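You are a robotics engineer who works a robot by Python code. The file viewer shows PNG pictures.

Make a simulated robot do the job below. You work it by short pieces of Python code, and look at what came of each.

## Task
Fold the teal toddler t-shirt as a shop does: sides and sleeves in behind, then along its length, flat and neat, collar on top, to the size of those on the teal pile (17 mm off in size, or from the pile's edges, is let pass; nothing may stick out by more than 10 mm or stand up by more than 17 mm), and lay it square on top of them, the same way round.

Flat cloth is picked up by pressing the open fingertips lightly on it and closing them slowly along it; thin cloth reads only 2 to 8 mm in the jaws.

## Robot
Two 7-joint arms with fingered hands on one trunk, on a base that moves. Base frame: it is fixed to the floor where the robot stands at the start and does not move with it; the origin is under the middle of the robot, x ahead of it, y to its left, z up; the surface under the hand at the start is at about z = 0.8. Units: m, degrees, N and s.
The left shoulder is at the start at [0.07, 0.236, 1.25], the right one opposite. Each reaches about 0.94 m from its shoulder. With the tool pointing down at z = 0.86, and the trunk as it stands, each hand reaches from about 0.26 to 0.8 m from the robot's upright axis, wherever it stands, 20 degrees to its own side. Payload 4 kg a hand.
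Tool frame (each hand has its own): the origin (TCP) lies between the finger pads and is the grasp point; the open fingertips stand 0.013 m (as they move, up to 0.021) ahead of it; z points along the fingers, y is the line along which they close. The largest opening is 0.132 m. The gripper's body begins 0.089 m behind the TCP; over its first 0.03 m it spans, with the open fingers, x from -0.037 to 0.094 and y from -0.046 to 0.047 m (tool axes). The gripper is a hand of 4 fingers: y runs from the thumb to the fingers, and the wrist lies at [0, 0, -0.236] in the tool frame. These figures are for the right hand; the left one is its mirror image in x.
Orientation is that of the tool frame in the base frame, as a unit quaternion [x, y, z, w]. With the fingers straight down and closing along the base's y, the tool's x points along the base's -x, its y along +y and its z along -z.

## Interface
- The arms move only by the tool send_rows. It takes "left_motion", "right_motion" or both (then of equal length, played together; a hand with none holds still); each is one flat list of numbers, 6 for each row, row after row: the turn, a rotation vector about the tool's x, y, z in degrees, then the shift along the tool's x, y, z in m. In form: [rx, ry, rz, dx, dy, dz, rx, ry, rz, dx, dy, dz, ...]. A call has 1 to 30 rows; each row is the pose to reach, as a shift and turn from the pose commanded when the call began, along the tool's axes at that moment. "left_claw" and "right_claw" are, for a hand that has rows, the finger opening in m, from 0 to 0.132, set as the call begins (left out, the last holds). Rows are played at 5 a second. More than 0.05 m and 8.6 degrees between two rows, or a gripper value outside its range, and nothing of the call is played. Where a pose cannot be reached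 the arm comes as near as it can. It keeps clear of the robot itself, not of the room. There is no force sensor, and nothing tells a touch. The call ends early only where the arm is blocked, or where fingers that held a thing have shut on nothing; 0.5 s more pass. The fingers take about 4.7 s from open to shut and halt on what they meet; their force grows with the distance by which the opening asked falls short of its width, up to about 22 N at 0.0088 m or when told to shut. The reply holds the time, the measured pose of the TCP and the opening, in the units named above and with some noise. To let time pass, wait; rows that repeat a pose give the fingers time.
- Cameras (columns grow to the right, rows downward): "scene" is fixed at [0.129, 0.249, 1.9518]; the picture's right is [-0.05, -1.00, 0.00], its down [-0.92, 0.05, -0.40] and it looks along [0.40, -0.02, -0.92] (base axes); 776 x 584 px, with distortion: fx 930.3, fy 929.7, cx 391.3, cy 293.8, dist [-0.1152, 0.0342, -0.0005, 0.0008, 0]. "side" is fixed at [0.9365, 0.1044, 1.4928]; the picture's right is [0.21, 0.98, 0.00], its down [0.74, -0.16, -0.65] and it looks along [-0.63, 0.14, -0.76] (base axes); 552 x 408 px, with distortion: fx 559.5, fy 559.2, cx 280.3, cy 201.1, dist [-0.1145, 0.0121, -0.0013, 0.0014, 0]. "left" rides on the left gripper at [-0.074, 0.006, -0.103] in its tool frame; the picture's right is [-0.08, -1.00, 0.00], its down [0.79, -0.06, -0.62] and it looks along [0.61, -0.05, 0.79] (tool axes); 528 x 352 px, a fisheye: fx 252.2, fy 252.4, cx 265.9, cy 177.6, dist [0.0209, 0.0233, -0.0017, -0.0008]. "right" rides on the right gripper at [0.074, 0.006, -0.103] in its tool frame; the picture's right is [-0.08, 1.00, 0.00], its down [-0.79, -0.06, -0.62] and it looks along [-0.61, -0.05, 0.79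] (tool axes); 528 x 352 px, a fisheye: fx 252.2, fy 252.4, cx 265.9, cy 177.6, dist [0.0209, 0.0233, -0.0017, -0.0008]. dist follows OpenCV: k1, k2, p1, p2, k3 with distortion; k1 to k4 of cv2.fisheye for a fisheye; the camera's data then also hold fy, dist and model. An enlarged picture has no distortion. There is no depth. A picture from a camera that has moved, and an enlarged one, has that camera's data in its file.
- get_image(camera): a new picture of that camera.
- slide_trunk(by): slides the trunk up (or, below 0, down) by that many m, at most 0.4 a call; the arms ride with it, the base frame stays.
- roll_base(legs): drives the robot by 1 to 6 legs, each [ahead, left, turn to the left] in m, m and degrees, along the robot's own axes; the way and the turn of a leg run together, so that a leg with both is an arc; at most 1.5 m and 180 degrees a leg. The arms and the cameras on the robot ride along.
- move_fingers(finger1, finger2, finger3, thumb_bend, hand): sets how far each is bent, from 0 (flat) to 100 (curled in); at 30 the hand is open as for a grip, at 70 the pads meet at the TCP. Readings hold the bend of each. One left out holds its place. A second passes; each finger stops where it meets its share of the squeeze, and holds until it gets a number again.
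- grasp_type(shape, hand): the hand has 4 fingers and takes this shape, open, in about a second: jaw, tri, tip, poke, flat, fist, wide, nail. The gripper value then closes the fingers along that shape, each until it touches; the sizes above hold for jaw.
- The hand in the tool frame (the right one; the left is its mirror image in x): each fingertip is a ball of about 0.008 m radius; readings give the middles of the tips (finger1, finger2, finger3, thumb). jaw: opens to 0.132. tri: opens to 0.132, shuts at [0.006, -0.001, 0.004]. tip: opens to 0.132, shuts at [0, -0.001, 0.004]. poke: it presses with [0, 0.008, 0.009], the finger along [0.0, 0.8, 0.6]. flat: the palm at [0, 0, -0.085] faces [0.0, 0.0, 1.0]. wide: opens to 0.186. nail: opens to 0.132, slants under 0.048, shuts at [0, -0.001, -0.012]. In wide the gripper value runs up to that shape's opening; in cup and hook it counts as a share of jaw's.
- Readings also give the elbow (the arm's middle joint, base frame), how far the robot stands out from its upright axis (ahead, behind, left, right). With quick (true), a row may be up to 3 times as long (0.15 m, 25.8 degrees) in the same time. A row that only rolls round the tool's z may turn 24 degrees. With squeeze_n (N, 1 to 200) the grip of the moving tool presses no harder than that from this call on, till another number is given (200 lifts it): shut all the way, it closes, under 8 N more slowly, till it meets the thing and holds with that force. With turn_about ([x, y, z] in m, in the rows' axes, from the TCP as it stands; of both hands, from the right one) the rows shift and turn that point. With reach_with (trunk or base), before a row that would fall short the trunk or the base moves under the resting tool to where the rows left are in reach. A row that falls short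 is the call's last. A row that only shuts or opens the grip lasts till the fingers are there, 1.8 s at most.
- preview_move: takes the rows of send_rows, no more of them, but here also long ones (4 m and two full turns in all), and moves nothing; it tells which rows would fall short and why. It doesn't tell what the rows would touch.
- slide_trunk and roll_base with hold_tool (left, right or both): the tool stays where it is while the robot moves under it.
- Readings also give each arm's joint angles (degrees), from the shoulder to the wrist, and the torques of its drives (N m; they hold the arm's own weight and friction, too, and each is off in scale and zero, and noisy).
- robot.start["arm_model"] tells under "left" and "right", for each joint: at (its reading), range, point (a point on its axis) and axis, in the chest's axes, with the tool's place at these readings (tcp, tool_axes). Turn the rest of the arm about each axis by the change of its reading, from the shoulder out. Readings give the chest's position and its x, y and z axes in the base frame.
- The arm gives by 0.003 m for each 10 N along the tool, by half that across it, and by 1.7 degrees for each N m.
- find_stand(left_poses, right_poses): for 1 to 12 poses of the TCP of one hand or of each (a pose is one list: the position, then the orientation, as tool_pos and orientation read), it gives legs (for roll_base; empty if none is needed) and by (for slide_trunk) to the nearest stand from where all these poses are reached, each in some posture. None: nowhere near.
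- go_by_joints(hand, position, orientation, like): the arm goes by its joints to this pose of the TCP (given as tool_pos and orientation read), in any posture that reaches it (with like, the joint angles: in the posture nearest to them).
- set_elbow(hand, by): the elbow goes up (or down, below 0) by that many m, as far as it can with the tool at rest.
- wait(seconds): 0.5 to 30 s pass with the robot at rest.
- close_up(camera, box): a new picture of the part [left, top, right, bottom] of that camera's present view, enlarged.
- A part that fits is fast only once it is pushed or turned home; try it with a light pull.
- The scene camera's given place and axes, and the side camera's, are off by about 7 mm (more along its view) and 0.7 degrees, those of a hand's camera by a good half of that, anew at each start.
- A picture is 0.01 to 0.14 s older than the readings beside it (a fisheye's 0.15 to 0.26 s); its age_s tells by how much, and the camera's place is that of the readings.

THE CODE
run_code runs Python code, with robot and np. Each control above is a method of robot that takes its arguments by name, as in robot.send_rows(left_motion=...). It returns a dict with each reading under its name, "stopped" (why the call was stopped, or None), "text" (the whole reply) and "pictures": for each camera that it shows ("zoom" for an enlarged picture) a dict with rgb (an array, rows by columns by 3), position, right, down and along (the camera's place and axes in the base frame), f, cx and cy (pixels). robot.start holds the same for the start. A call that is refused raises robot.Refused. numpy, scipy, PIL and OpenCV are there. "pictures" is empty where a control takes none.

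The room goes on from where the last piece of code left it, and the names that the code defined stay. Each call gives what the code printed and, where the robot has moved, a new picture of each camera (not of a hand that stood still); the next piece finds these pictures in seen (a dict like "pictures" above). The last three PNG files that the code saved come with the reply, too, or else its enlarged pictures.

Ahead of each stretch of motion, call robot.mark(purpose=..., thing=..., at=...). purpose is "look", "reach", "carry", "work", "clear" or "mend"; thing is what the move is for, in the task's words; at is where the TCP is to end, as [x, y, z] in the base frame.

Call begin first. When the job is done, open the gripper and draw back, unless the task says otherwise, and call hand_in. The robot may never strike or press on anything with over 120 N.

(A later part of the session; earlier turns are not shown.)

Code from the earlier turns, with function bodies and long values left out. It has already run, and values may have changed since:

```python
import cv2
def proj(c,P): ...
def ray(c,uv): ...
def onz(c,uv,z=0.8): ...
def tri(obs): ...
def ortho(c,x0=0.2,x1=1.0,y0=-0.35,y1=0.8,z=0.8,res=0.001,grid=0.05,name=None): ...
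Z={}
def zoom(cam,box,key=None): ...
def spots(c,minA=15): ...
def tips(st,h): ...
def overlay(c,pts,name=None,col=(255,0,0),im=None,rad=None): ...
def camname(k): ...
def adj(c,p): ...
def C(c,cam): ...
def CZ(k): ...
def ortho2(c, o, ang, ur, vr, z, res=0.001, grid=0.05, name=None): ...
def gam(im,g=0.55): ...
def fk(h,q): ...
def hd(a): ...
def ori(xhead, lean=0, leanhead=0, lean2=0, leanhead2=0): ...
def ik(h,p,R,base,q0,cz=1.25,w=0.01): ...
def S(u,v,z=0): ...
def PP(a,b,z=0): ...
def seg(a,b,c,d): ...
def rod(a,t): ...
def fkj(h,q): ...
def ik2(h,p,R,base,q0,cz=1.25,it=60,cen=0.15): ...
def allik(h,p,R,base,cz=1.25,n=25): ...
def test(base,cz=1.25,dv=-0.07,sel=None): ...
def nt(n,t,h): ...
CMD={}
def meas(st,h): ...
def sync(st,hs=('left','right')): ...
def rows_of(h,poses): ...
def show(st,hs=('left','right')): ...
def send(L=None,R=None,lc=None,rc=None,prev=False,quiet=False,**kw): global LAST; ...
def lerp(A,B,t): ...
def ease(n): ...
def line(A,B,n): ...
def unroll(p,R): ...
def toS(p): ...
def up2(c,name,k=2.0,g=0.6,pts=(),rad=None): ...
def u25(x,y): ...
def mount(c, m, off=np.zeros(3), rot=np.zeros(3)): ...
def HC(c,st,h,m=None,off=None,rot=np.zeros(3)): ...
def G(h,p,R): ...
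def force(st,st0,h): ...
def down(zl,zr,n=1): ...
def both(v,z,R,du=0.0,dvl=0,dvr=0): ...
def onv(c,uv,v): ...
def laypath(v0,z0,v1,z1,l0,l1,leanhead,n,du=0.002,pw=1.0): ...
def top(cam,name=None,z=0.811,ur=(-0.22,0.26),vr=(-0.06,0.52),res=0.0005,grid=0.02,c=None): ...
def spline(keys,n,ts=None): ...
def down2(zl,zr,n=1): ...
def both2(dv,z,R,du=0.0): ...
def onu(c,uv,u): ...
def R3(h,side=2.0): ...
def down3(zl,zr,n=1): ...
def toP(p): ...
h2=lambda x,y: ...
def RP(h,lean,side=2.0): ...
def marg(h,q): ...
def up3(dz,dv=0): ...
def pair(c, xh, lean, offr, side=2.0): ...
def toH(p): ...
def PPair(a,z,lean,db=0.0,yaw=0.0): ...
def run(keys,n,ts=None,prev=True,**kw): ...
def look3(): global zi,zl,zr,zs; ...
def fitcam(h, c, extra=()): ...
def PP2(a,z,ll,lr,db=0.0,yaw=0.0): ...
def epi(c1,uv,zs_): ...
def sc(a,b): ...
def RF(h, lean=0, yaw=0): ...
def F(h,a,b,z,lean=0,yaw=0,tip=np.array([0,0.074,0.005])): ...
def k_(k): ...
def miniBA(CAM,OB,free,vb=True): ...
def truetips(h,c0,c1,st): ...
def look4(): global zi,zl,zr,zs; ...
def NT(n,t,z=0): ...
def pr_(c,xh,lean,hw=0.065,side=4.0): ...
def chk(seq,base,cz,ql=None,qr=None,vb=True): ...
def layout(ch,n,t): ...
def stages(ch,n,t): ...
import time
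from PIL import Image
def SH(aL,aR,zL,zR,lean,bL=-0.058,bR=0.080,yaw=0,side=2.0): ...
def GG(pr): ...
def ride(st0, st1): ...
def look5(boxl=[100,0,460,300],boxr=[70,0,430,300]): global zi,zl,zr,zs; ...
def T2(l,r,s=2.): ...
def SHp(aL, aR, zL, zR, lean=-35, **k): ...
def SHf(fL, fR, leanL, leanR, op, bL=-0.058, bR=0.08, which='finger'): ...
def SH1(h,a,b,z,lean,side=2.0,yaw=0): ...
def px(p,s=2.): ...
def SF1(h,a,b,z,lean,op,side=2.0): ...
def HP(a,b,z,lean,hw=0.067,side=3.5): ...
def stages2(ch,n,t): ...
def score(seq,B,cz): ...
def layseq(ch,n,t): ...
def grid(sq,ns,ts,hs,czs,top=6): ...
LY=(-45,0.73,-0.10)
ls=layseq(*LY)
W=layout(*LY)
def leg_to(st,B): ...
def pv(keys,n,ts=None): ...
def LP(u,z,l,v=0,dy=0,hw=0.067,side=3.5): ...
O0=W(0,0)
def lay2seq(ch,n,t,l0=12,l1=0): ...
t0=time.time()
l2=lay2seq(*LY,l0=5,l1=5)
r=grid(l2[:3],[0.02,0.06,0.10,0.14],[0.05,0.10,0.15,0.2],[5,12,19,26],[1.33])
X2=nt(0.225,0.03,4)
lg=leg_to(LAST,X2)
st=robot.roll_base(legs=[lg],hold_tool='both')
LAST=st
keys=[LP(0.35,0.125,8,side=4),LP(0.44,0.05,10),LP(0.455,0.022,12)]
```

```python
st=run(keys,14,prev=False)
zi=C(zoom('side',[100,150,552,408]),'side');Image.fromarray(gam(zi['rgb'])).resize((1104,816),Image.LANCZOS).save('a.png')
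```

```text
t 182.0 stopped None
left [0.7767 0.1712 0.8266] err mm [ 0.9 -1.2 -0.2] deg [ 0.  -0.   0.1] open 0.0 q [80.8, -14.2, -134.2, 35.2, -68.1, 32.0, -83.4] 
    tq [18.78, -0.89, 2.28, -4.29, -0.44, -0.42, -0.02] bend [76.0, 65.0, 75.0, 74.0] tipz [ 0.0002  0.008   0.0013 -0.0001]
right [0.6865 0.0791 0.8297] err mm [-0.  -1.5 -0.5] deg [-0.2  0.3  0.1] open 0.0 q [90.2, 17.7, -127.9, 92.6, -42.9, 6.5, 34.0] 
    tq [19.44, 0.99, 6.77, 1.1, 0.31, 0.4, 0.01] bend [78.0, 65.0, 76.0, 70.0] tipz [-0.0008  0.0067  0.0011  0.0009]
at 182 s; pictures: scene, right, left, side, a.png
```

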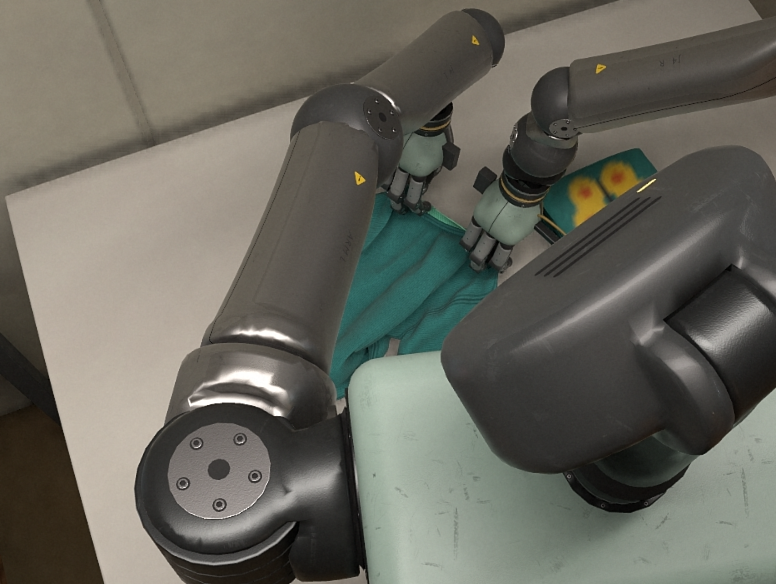

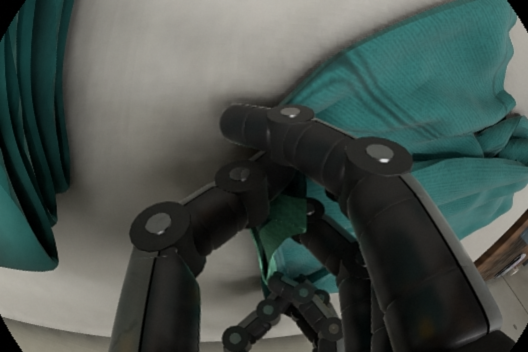

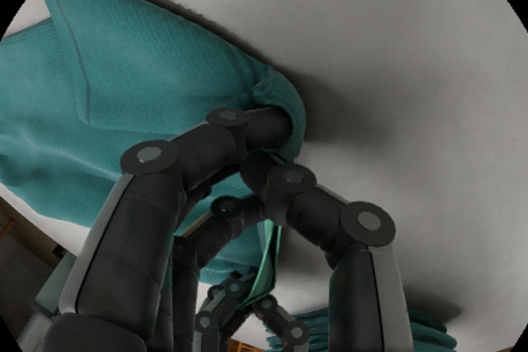

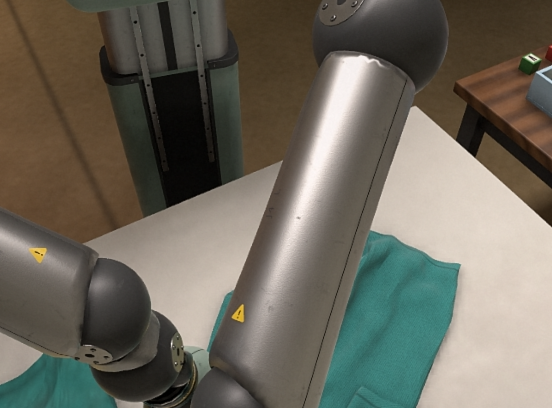

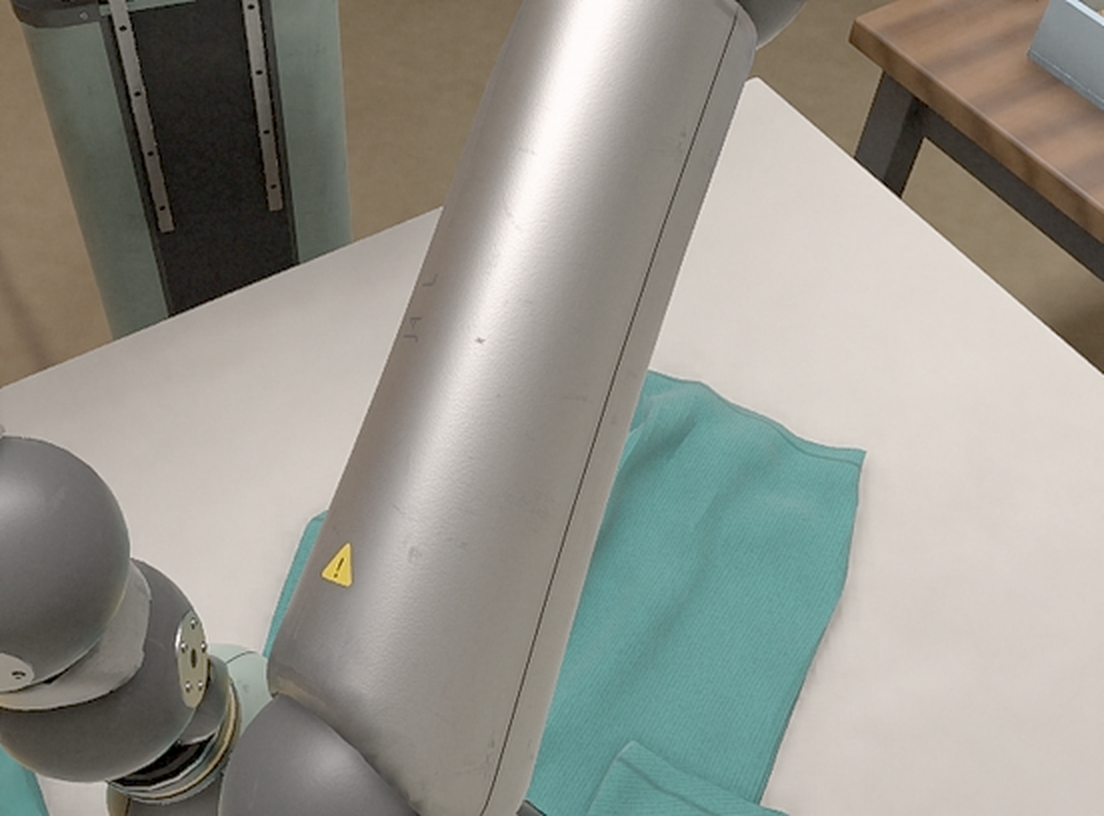

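```python
k1=LP(0.466,0.026,12);k2=LP(0.468,0.034,10)
L=[lerp(CMD['left'],k1[0],t) for t in(.25,.5,.75,1)]+[lerp(k1[0],k2[0],t) for t in(.33,.66,1)];R=[lerp(CMD['right'],k1[1],t) for t in(.25,.5,.75,1)]+[lerp(k1[1],k2[1],t) for t in(.33,.66,1)]
k3=LP(0.455,0.085,5,hw=0.08);k4=LP(0.385,0.115,0,hw=0.14,side=2)
L+=spline([k2[0],k3[0],k4[0]],11);R+=spline([k2[1],k3[1],k4[1]],11)
o=send(L,R,prev=True)
if 'every row' in o['text']:
    robot.mark(purpose='mend',thing='teal t-shirt shoulder ends',at=[float(x) for x in k4[0][0]])
    st=send(L,R,lc=0.044,rc=0.044)
    pl=HC(robot.get_image(camera='left')['pictures']['left'],LAST,'left');pr=HC(robot.get_image(camera='right')['pictures']['right'],LAST,'right')
```

```text
every row is in reach
left fingertips at the last pose, as now bent (base frame): [[0.797, 0.286, 0.918], [0.768, 0.283, 0.912], [0.765, 0.253, 0.92], [0.778, 0.273, 0.92]]
right fingertips at the last pose, as now bent (base frame): [[0.578, 0.053, 0.923], [0.576, 0.087, 0.916], [0.606, 0.089, 0.923], [0.586, 0.077, 0.922]]
t 186.8 stopped None
left [0.7783 0.2726 0.919 ] err mm [ 0.4 -0.9 -0.8] deg [-0.1  0.3 -0.1] open 0.0443 q [95.5, 20.0, -118.0, 79.8, -64.7, 11.6, -78.5] 
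    tq [18.03, -0.49, 6.17, -2.29, -0.01, 0.07, -0.05] bend [57.0, 57.0, 57.0, 56.0] tipz [0.0054 0.0048 0.0047 0.0042]
right [0.5856 0.0765 0.9226] err mm [ 0.2 -1.9 -0.6] deg [ 0.3  0.  -0.1] open 0.0437 q [102.2, 14.0, -122.3, 122.1, -57.8, -6.8, 62.4] 
    tq [16.98, 1.91, 6.99, 1.62, 0.38, 0.06, 0.02] bend [57.0, 56.0, 57.0, 57.0] tipz [0.0046 0.0044 0.0054 0.0042]
at 187 s; pictures: scene, right, left, side
```

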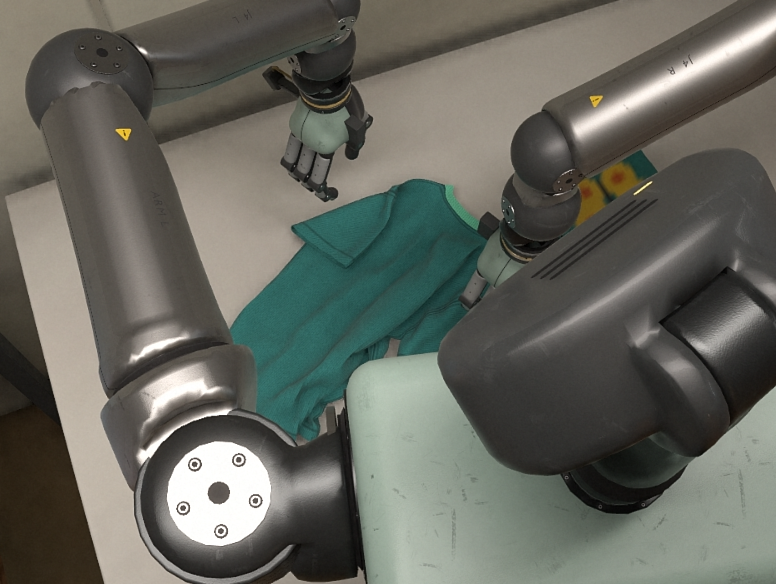

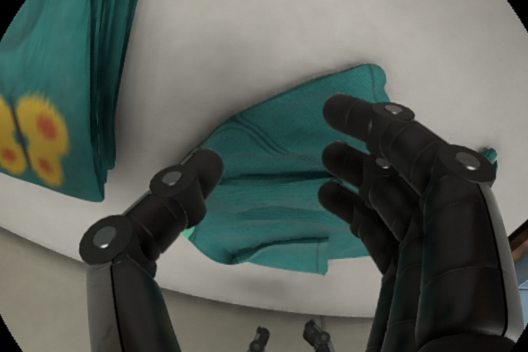

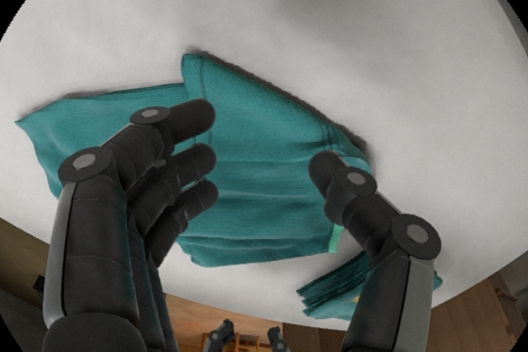

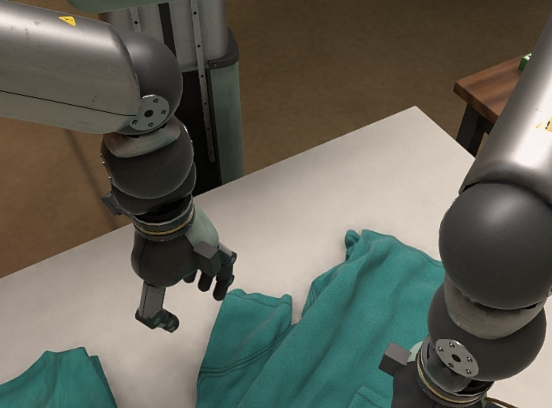

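```python
zs=C(zoom('scene',[220,160,500,440]),'scene');zi=C(zoom('side',[170,210,460,408]),'side')
zl=HC(zoom('left',[130,20,400,290]),LAST,'left');zr=HC(zoom('right',[150,30,420,300]),LAST,'right')
ur=(0.0,0.52);vr=(-0.24,0.24)
A=ortho2(zs,O0,LY[0],ur,vr,0.810,res=0.0006,grid=0.05);B=ortho2(zi,O0,LY[0],ur,vr,0.810,res=0.0006,grid=0.05)
Image.fromarray(gam(np.hstack([A,B]))).save('a.png')
ur=(0.2,0.52)
A=ortho2(zl,O0,LY[0],ur,(-0.24,0.02),0.810,res=0.0004,grid=0.02);B=ortho2(zr,O0,LY[0],ur,(-0.02,0.24),0.810,res=0.0004,grid=0.02)
Image.fromarray(gam(np.hstack([A,B]))).save('b.png')
Image.fromarray(np.hstack([gam(zl['rgb']),gam(zr['rgb'])])).resize((1584,792),Image.LANCZOS).save('c.png')
```

```text
at 187 s; pictures: a.png, b.png, c.png
```

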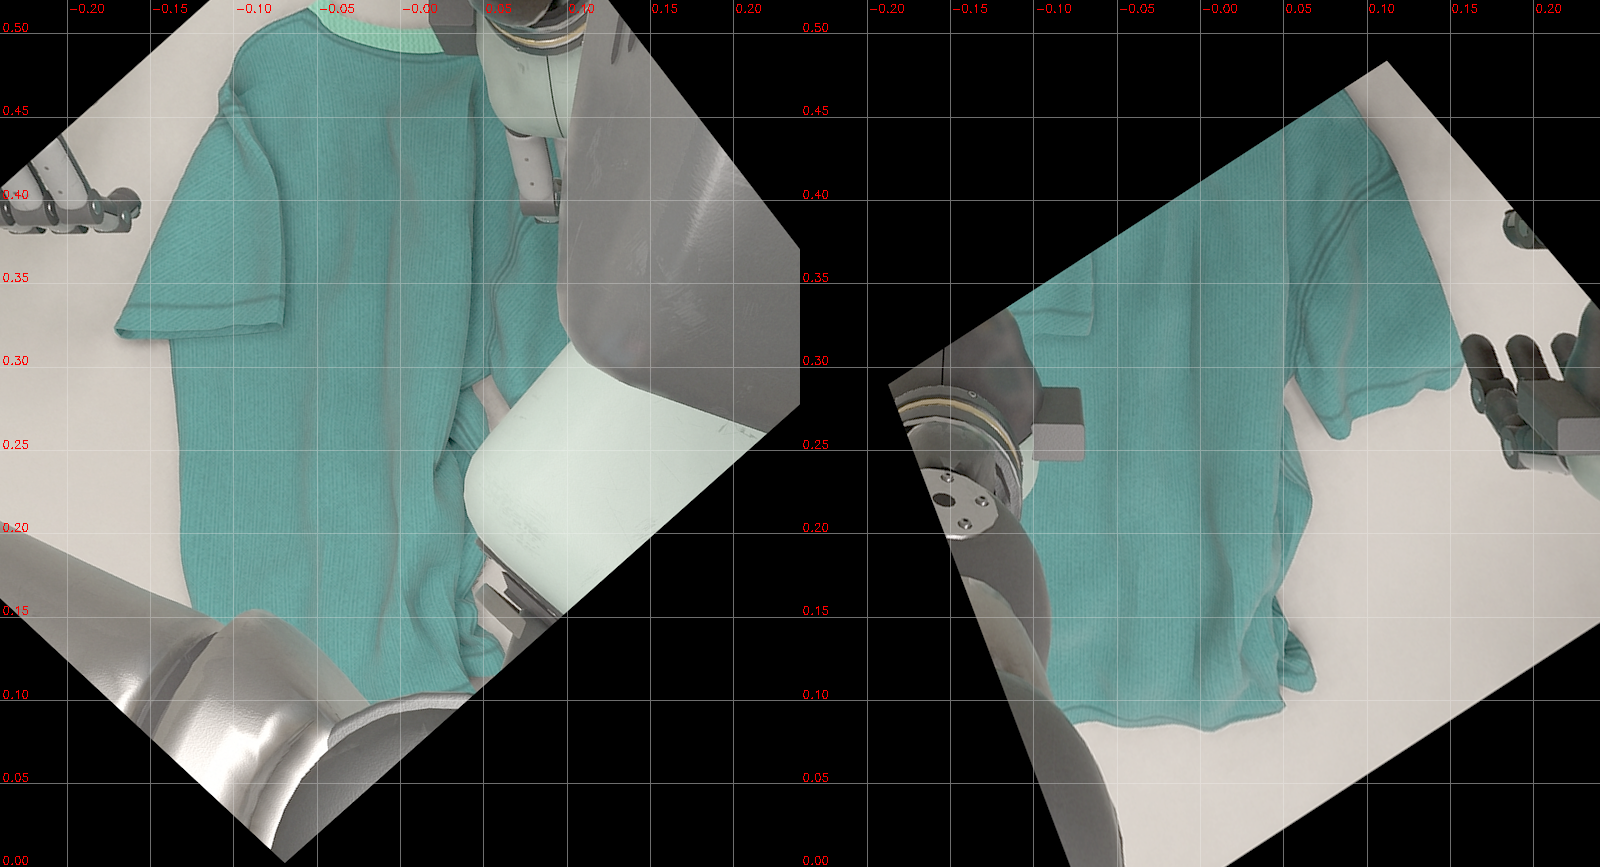

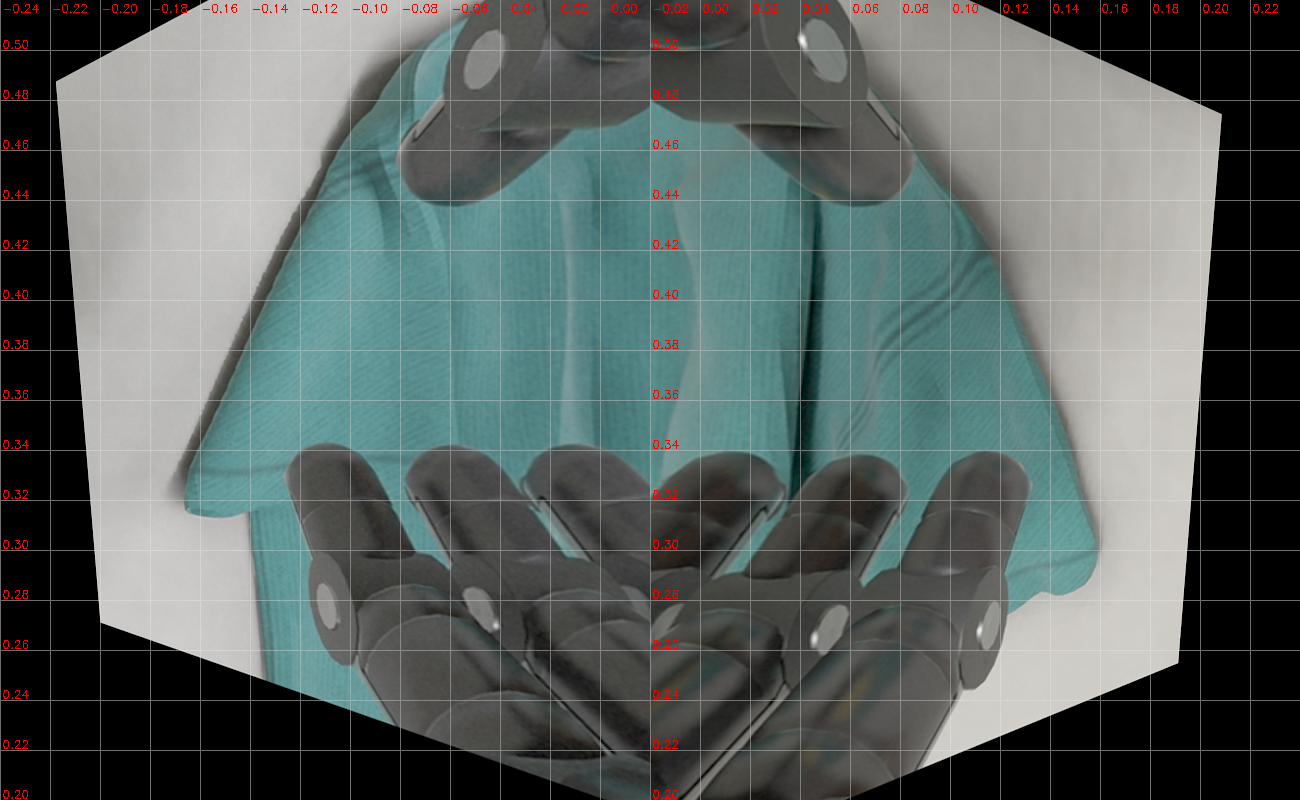

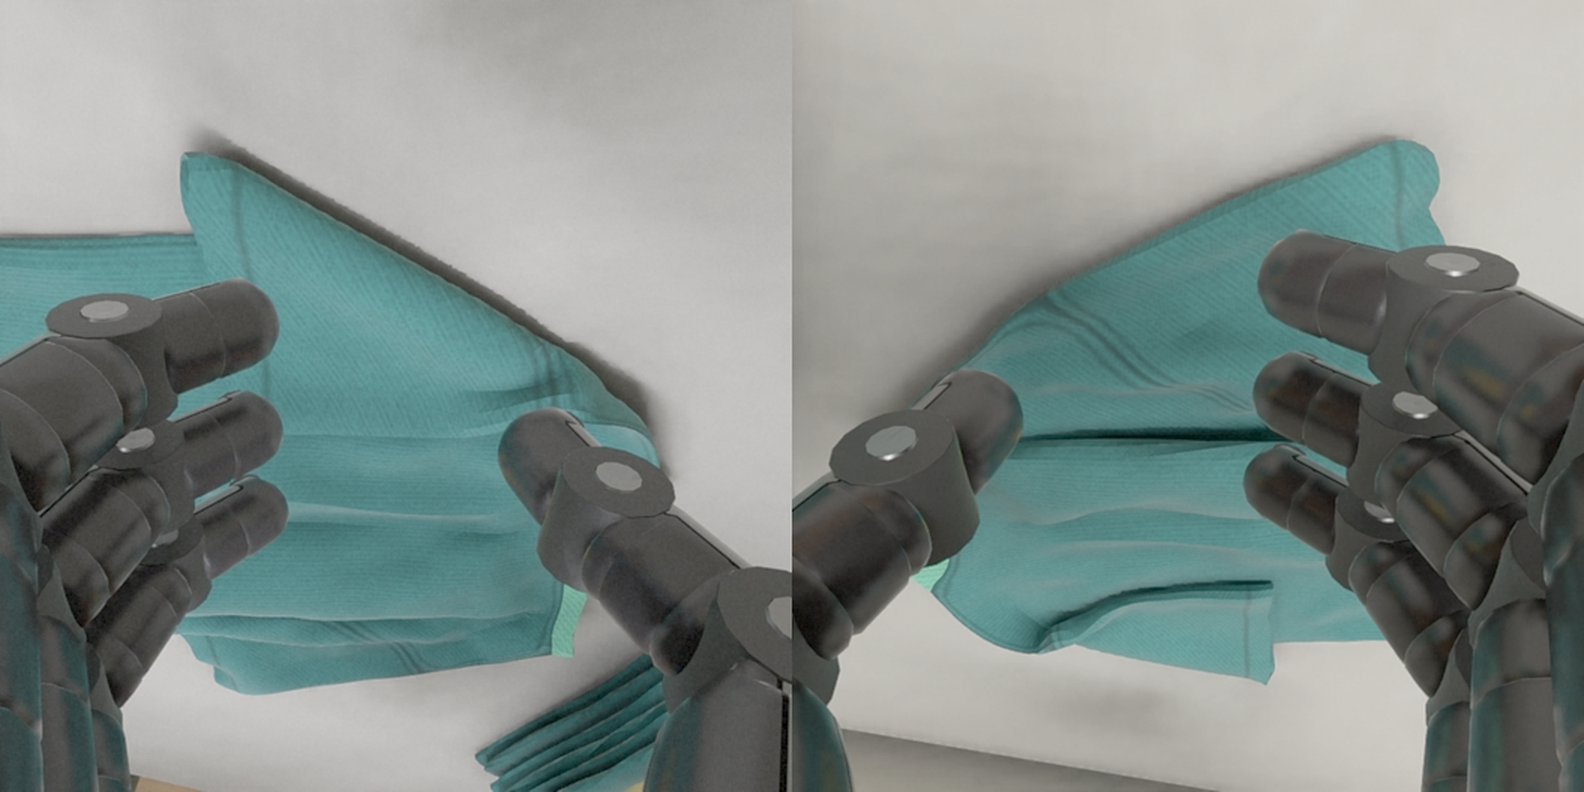

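```python
zs=C(zoom('scene',[350,160,470,250]),'scene');Image.fromarray(gam(zs['rgb'])).save('a.png')
z1=HC(zoom('left',[290,90,400,200]),LAST,'left');z2=HC(zoom('right',[170,190,300,290]),LAST,'right')
Image.fromarray(np.hstack([gam(z1['rgb']),gam(z2['rgb'])])).resize((1584,792),Image.LANCZOS).save('b.png')
ortho2(zs,O0,LY[0],(0.38,0.54),(-0.17,-0.01),0.815,res=0.0002,grid=0.02,name='c.png')
def toW(p): d=np.array(p)-W(0,0);return np.array([d@hd(LY[0]),d@hd(LY[0]+90),d[2]])
```

```text
at 187 s; pictures: a.png, b.png, c.png
```

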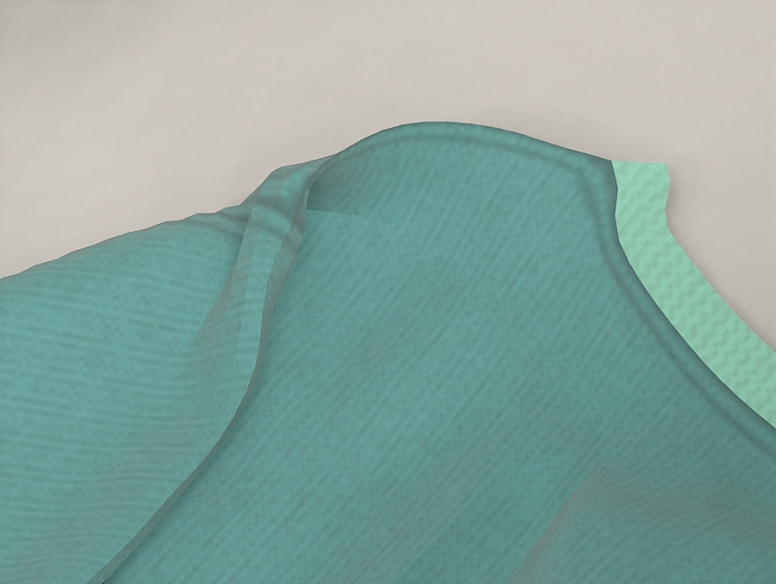

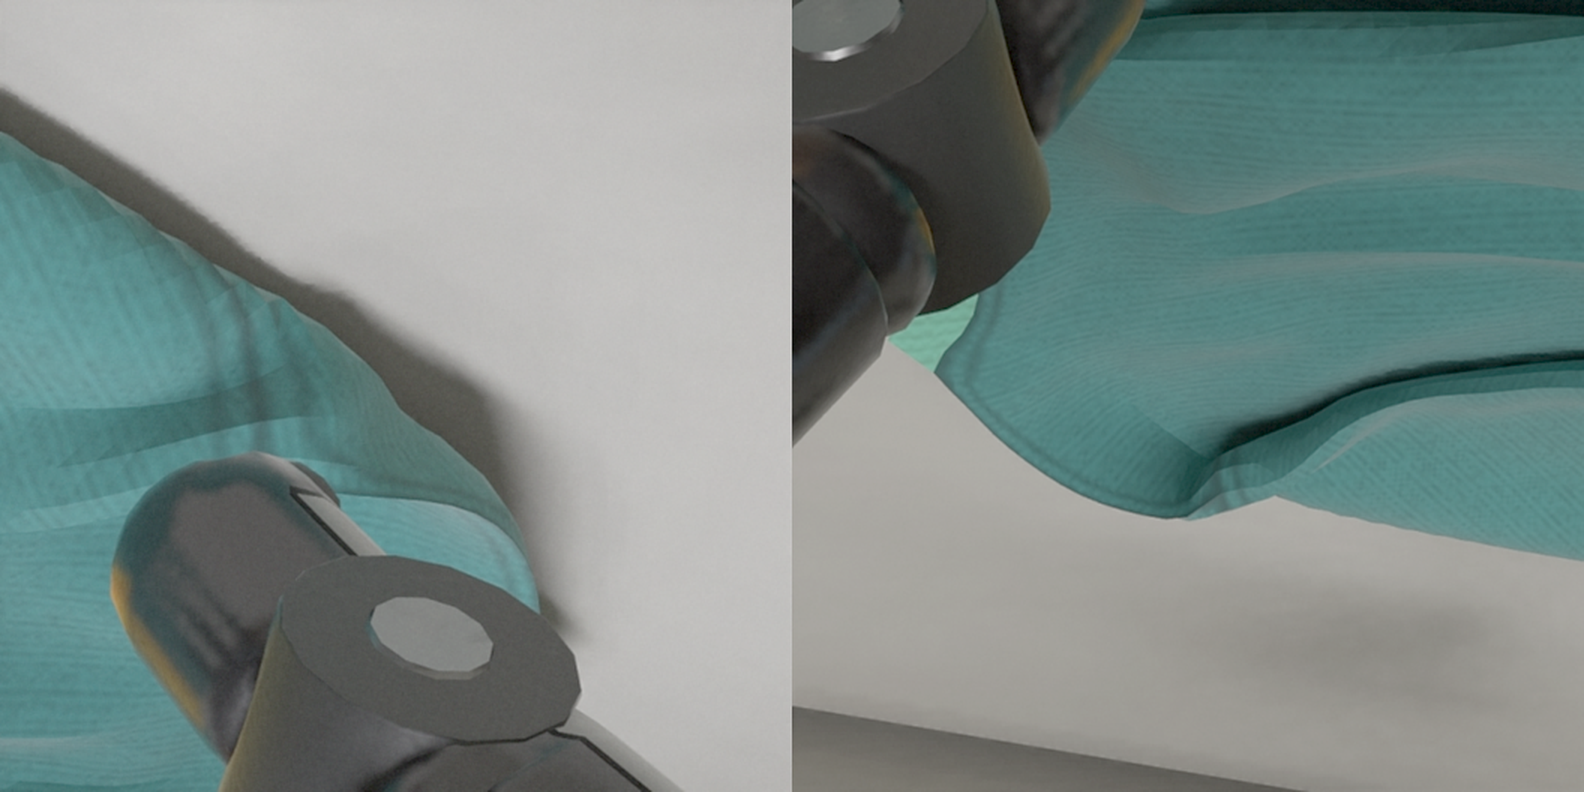

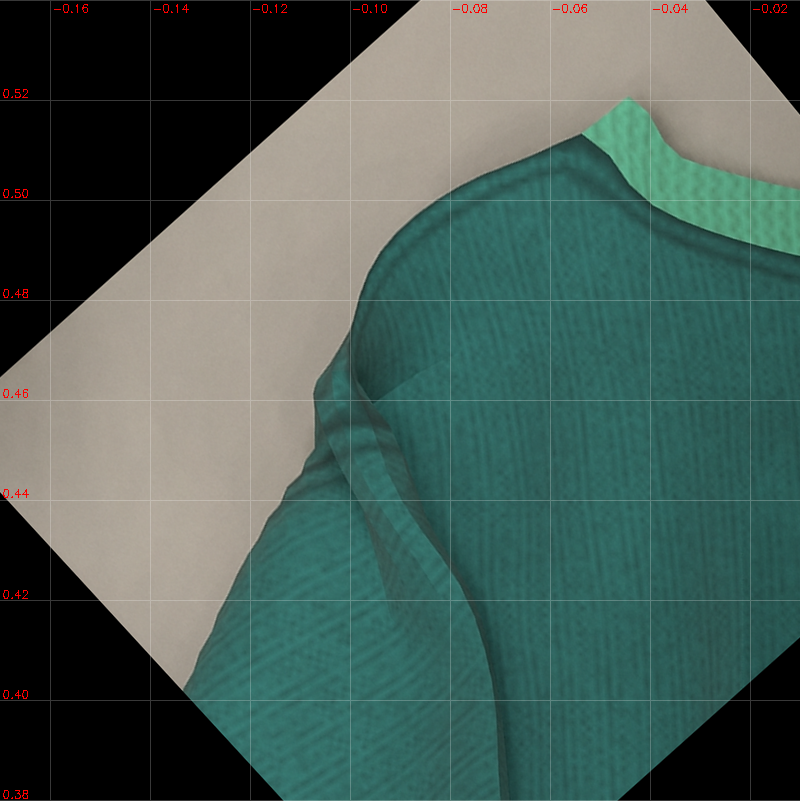

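```python
def curve_tri(c1,pts1,c2,pts2):
    P2=np.array(pts2,float);t=np.linspace(0,len(P2)-1,200);Q=np.stack([np.interp(t,np.arange(len(P2)),P2[:,k]) for k in(0,1)],1);out=[]
    for p in pts1:
        best=min(((np.abs(np.array(o[1])).sum(),i,o[0]) for i,o in((i,tri([(c1,p),(c2,q)])) for i,q in enumerate(Q))),key=lambda x:x[0]);out.append(best)
    return out
eS=[(610,160),(520,135),(440,122),(385,130),(345,148),(315,178),(305,210)]
eR=[px((x-792,y),1.5) for x,y in[(935,372),(985,425),(1040,470),(1100,502),(1150,516),(1185,518),(1230,510),(1275,496)]]
for p,b in zip(eS,curve_tri(zs,eS,z2,eR)): print(p,round(b[0],1),b[1],np.round(toW(b[2]),4))
for nm,obs in[('ridge',[(zs,(297,228)),(z1,px((255,440),1.5)),(z2,px((1228-792,465),1.5))]),('edge',[(zs,(232,208)),(z1,px((215,268),1.5))])]:
    o=tri(obs);print(nm,np.round(toW(o[0]),4),o[1])
# right shoulder end from the side camera and the right hand camera
zi=C(zoom('side',[180,330,290,408]),'side');z3=HC(zoom('right',[190,80,310,190]),LAST,'right')
Image.fromarray(gam(zi['rgb'])).save('a.png');Image.fromarray(gam(z3['rgb'])).save('b.png')
print(list(Z.keys()))
```

```text
(610, 160) 12.9 0 [0.5108 0.0533 0.0131]
(520, 135) 0.6 26 [0.5034 0.0718 0.0139]
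(440, 122) 0.2 55 [0.4919 0.0852 0.0188]
(385, 130) 0.9 78 [0.4804 0.0912 0.023 ]
(345, 148) 0.5 102 [0.4692 0.0932 0.0269]
(315, 178) 0.4 132 [0.4578 0.0919 0.0301]
(305, 210) 0.2 154 [0.4493 0.0873 0.0325]
ridge [0.4491 0.0912 0.0181] [array([-7. ,  6.2]), array([-9.2, -0.6]), array([-10.4,   3.2])]
edge [0.447  0.1103 0.0046] [array([-14.5,  13.3]), array([18.2,  7.5])]
['sc_collar', 'si_pile', 'si_sleeve', 'si_hem', 'r_collar', 'l_hem', 'sc_bf', 'si_bf', 'r_bf', 'sc_near', 'sc_far', 'r_all', 'si_rh', 'si_lh', 'sc_rh', 'sc_lh', 'sc_0', 'si_0', 'r_0', 'l_0', 'sc_pile', 'r_pile', 'r_pile2', 'r_pile3', 'sc_pile3', 'sc_pileF', 'r_pileF', 'l_pileF']
at 187 s; pictures: a.png, b.png
```

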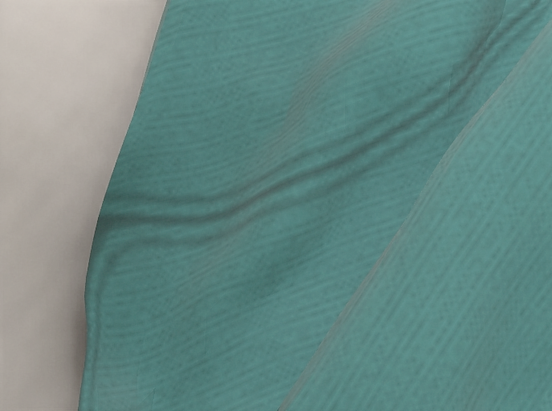

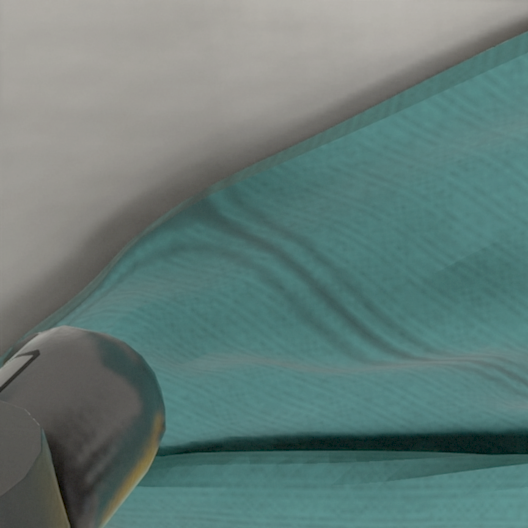

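```python
o=tri([(zi,(101,214)),(z3,(208,195))]);print(np.round(toW(o[0]),4),o[1],np.round(toW(onz(zi,(101,214),0.810)[0]),4),np.round(toW(onz(z3,(208,195),0.810)[0]),4))
def HW_(h,u,v,z,yaw=0,lean=0,side=2.0,base=-90):
    xh=LY[0]+base+yaw;return G(h,W(u,v,z),ori(xh,lean,xh+90,side,xh+(180 if h=='left' else 0)))
kl=HW_('left',0.458,0.096,0.062,80,0,0);kr=HW_('right',0.414,-0.110,0.045,-60,1.3,0)
B=LAST['robot x, y, heading']
chk([('a',(kl,kr)),('b',(HW_('left',0.458,0.096,0.02,80,0,0),HW_('right',0.414,-0.110,0.008,-60,1.3,0)))],B,1.33,np.array(LAST['left_joint angles']),np.array(LAST['right_joint angles']))
print(pv([(kl,kr)],14))
```

```text
[ 0.4172 -0.1169  0.0087] [array([ 0.2, -0. ]), array([-0.3, -0.2])] [ 0.4165 -0.118   0.006 ] [ 0.4176 -0.1156  0.006 ]
a          [  88.    4. -120.   62.  -62.   12.    2.] [  90.   14. -121.  105.  -58.   -8.  107.] err 0 0 marg 22 clr 0.206
b          [  83.    2. -122.   56.  -59.   11.    0.] [  84.   14. -121.  100.  -57.  -12.  104.] err 0 0 marg 25 clr 0.204
['every row is in reach', 'left fingertips at the last pose, as now bent (base frame): [[0.761, 0.191, 0.862], [0.774, 0.173, 0.862], [0.787, 0.154, 0.862], [0.825, 0.208, 0.863]]']
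at 187 s; pictures: scene, side
```

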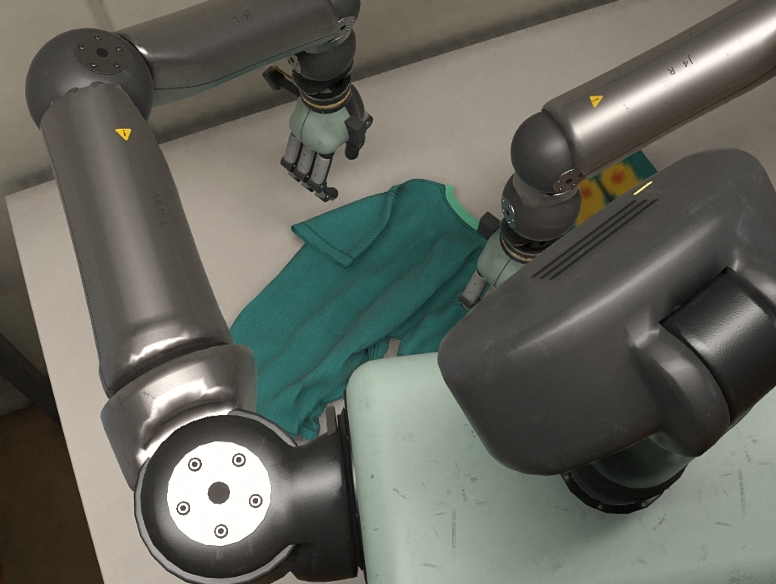

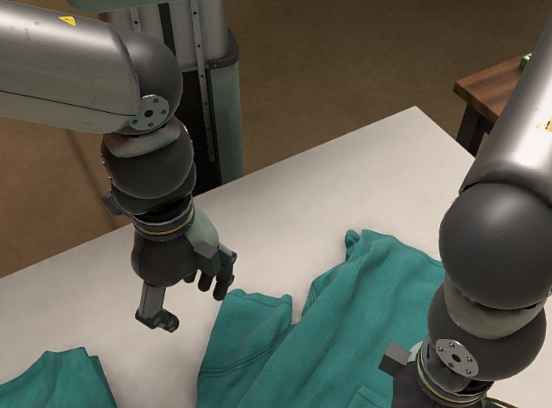

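```python
robot.mark(purpose='mend',thing='teal t-shirt shoulder ends',at=[float(x) for x in kl[0]])
st=run([(kl,kr)],14,prev=False)
zl_a=z1
zl=HC(zoom('left',[170,60,370,260]),LAST,'left');zr=HC(zoom('right',[160,60,360,260]),LAST,'right')
def mk(c,pts,s=2):
    im=cv2.resize(gam(c['rgb']),None,fx=s,fy=s,interpolation=cv2.INTER_CUBIC)
    for p in pts:
        q=(np.ravel(proj(c,np.array(p)))+.5)*s-.5;cv2.circle(im,(int(q[0]),int(q[1])),4,(255,0,0),-1)
    return im
Image.fromarray(mk(zl,[W(0.4919,0.0852,0.0188),W(0.4804,0.0912,0.023),W(0.4692,0.0932,0.0269),W(0.4578,0.0919,0.0301),W(0.4493,0.0873,0.0325),W(0.5108,0.0533,0.0131)])).save('a.png');Image.fromarray(mk(zr,[W(0.4172,-0.1169,0.0087)])).save('b.png')
```

```text
t 190.2 stopped None
left [0.7987 0.1896 0.867 ] err mm [ 0.3 -1.2  0.2] deg [ 0.1  0.1 -0. ] open 0.0443 q [81.4, 7.0, -104.7, 60.5, -72.1, 0.1, -4.4] 
    tq [18.95, -1.68, 5.39, -0.72, 0.19, 0.13, -0.11] bend [57.0, 57.0, 57.0, 56.0] tipz [0.0054 0.0048 0.0047 0.0042]
right [0.6272 0.0772 0.8524] err mm [ 0.1 -1.9 -0.8] deg [-0.1  0.1  0.1] open 0.0437 q [88.7, 15.6, -120.0, 106.5, -59.9, -10.0, 107.5] 
    tq [18.24, 1.1, 7.33, 2.22, 0.43, 0.04, -0.04] bend [57.0, 56.0, 57.0, 57.0] tipz [0.0046 0.0044 0.0054 0.0042]
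at 190 s; pictures: scene, right, left, side, a.png, b.png
```

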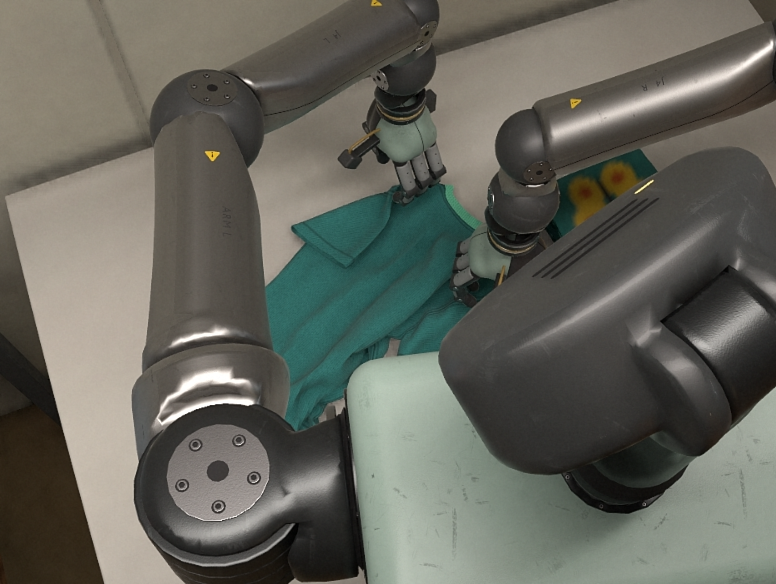

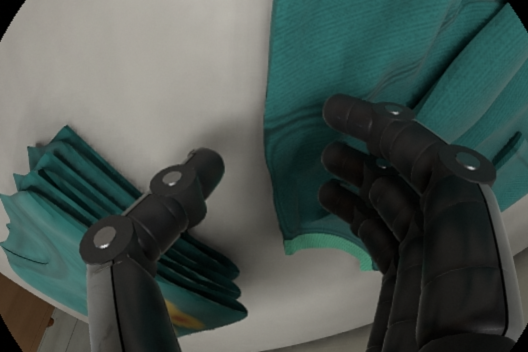

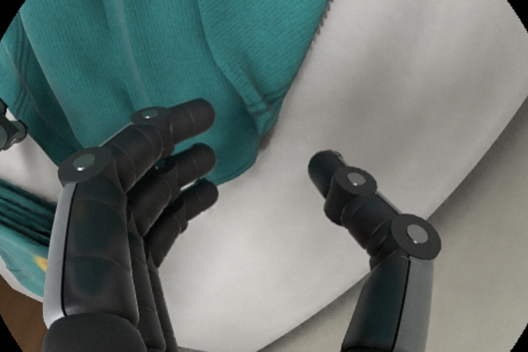

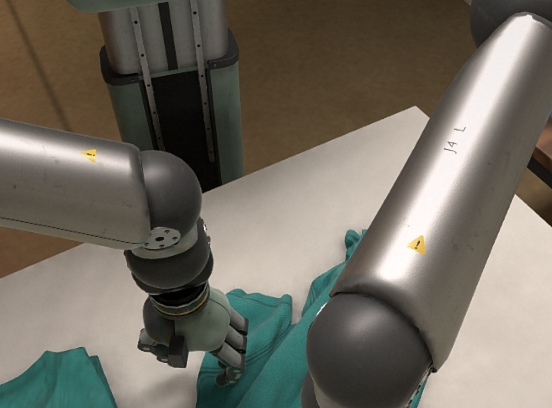

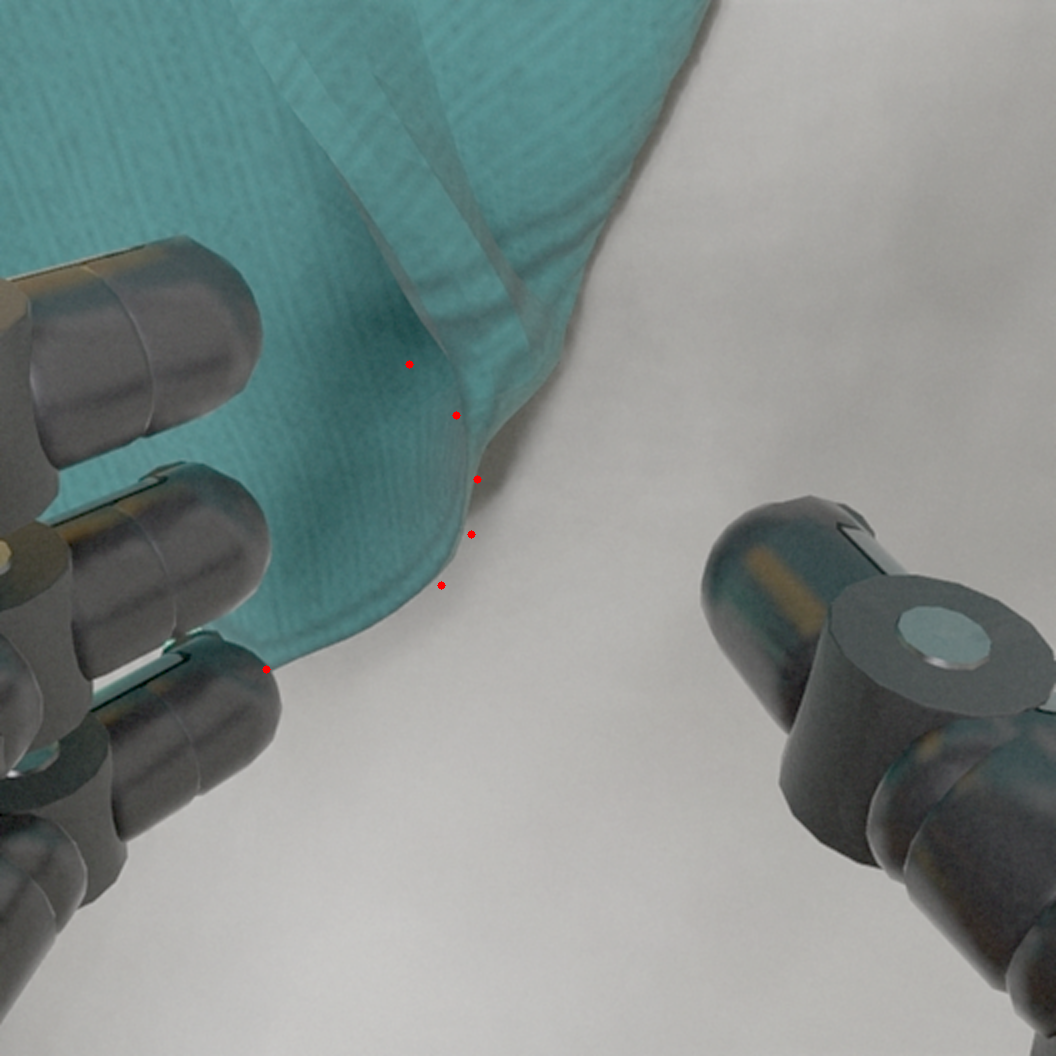

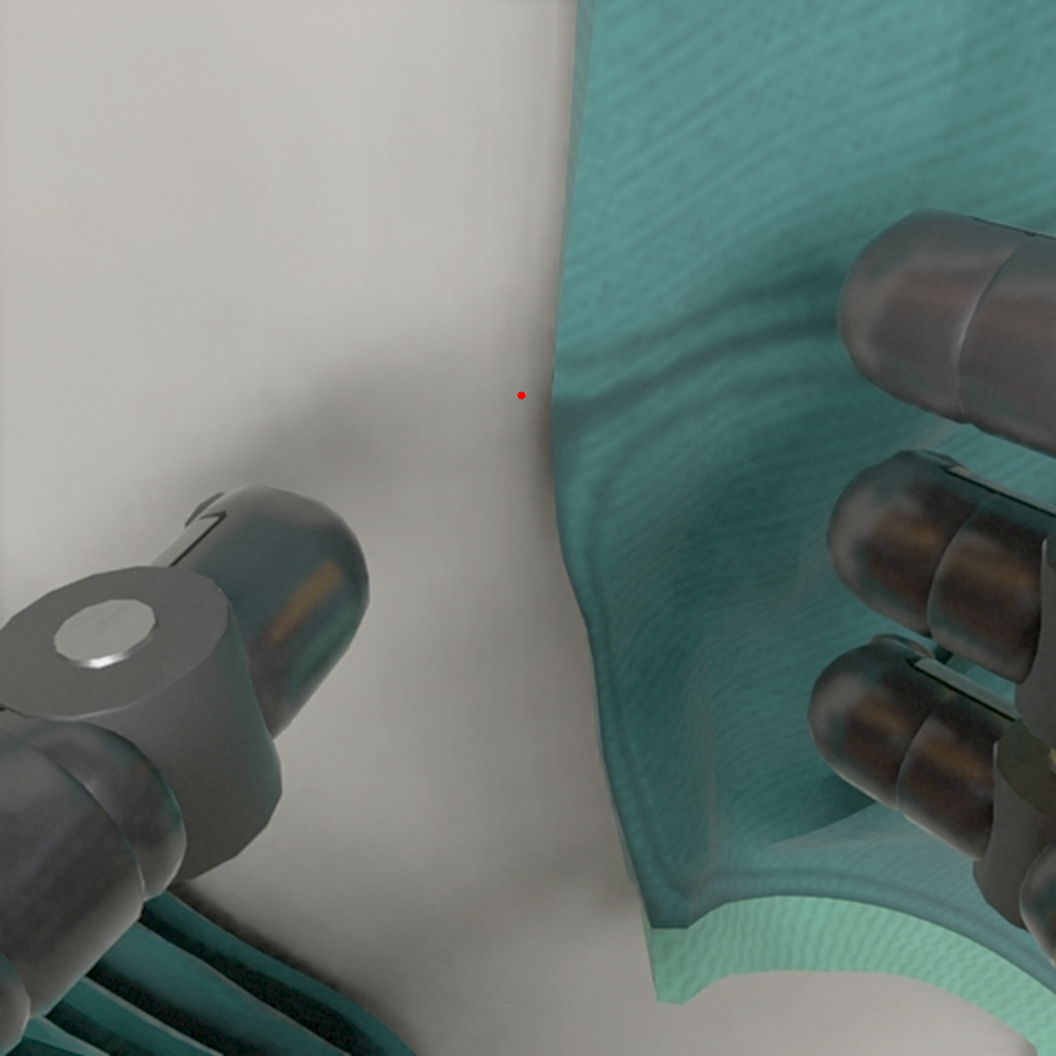

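```python
kl=HW_('left',0.460,0.094,0.025,80,0,0);kr=HW_('right',0.413,-0.108,0.0115,-60,1.3,0)
st=run([(kl,kr)],5,prev=False)
st=send([kl]*3,[kr]*3,lc=0.0,rc=0.0)
zl=HC(zoom('left',[170,60,370,260]),LAST,'left');zr=HC(zoom('right',[160,60,360,260]),LAST,'right')
Image.fromarray(np.hstack([gam(zl['rgb']),gam(zr['rgb'])])).resize((1584,792),Image.LANCZOS).save('a.png')
```

```text
t 191.7 stopped None
left [0.7988 0.1863 0.8296] err mm [ 0.4 -1.7 -0.2] deg [ 0.1  0.1 -0. ] open 0.0443 q [78.1, 4.5, -106.6, 55.1, -68.8, -0.1, -6.7] 
    tq [18.38, -1.52, 5.34, -0.38, 0.17, -0.12, -0.03] bend [57.0, 57.0, 57.0, 56.0] tipz [0.0054 0.0048 0.0047 0.0042]
right [0.6281 0.0792 0.8193] err mm [ 0.3 -2.1 -0.4] deg [-0.1  0.1  0.1] open 0.0437 q [85.9, 13.9, -122.6, 102.4, -56.5, -11.3, 105.3] 
    tq [18.08, 1.24, 7.18, 2.44, 0.4, 0.0, -0.01] bend [57.0, 56.0, 57.0, 57.0] tipz [0.0046 0.0044 0.0054 0.0042]
t 195.1 stopped None
left [0.7986 0.1861 0.8298] err mm [ 0.2 -1.9  0. ] deg [ 0.1  0.1 -0. ] open 0.0 q [78.1, 4.5, -106.6, 55.0, -68.8, -0.1, -6.8] 
    tq [18.71, -1.35, 5.19, -0.48, 0.05, -0.04, -0.05] bend [77.0, 64.0, 78.0, 70.0] tipz [ 0.      0.0077 -0.0003  0.0009]
right [0.6285 0.0788 0.8206] err mm [ 0.7 -2.5  0.9] deg [-0.  -0.1  0.1] open 0.0 q [86.0, 14.0, -122.6, 102.5, -56.6, -11.3, 105.2] 
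    tq [16.56, 1.01, 6.55, 1.98, 0.61, 0.03, 0.02] bend [77.0, 67.0, 77.0, 70.0] tipz [0.     0.008  0.002  0.0031]
at 196 s; pictures: scene, right, left, side, a.png
```

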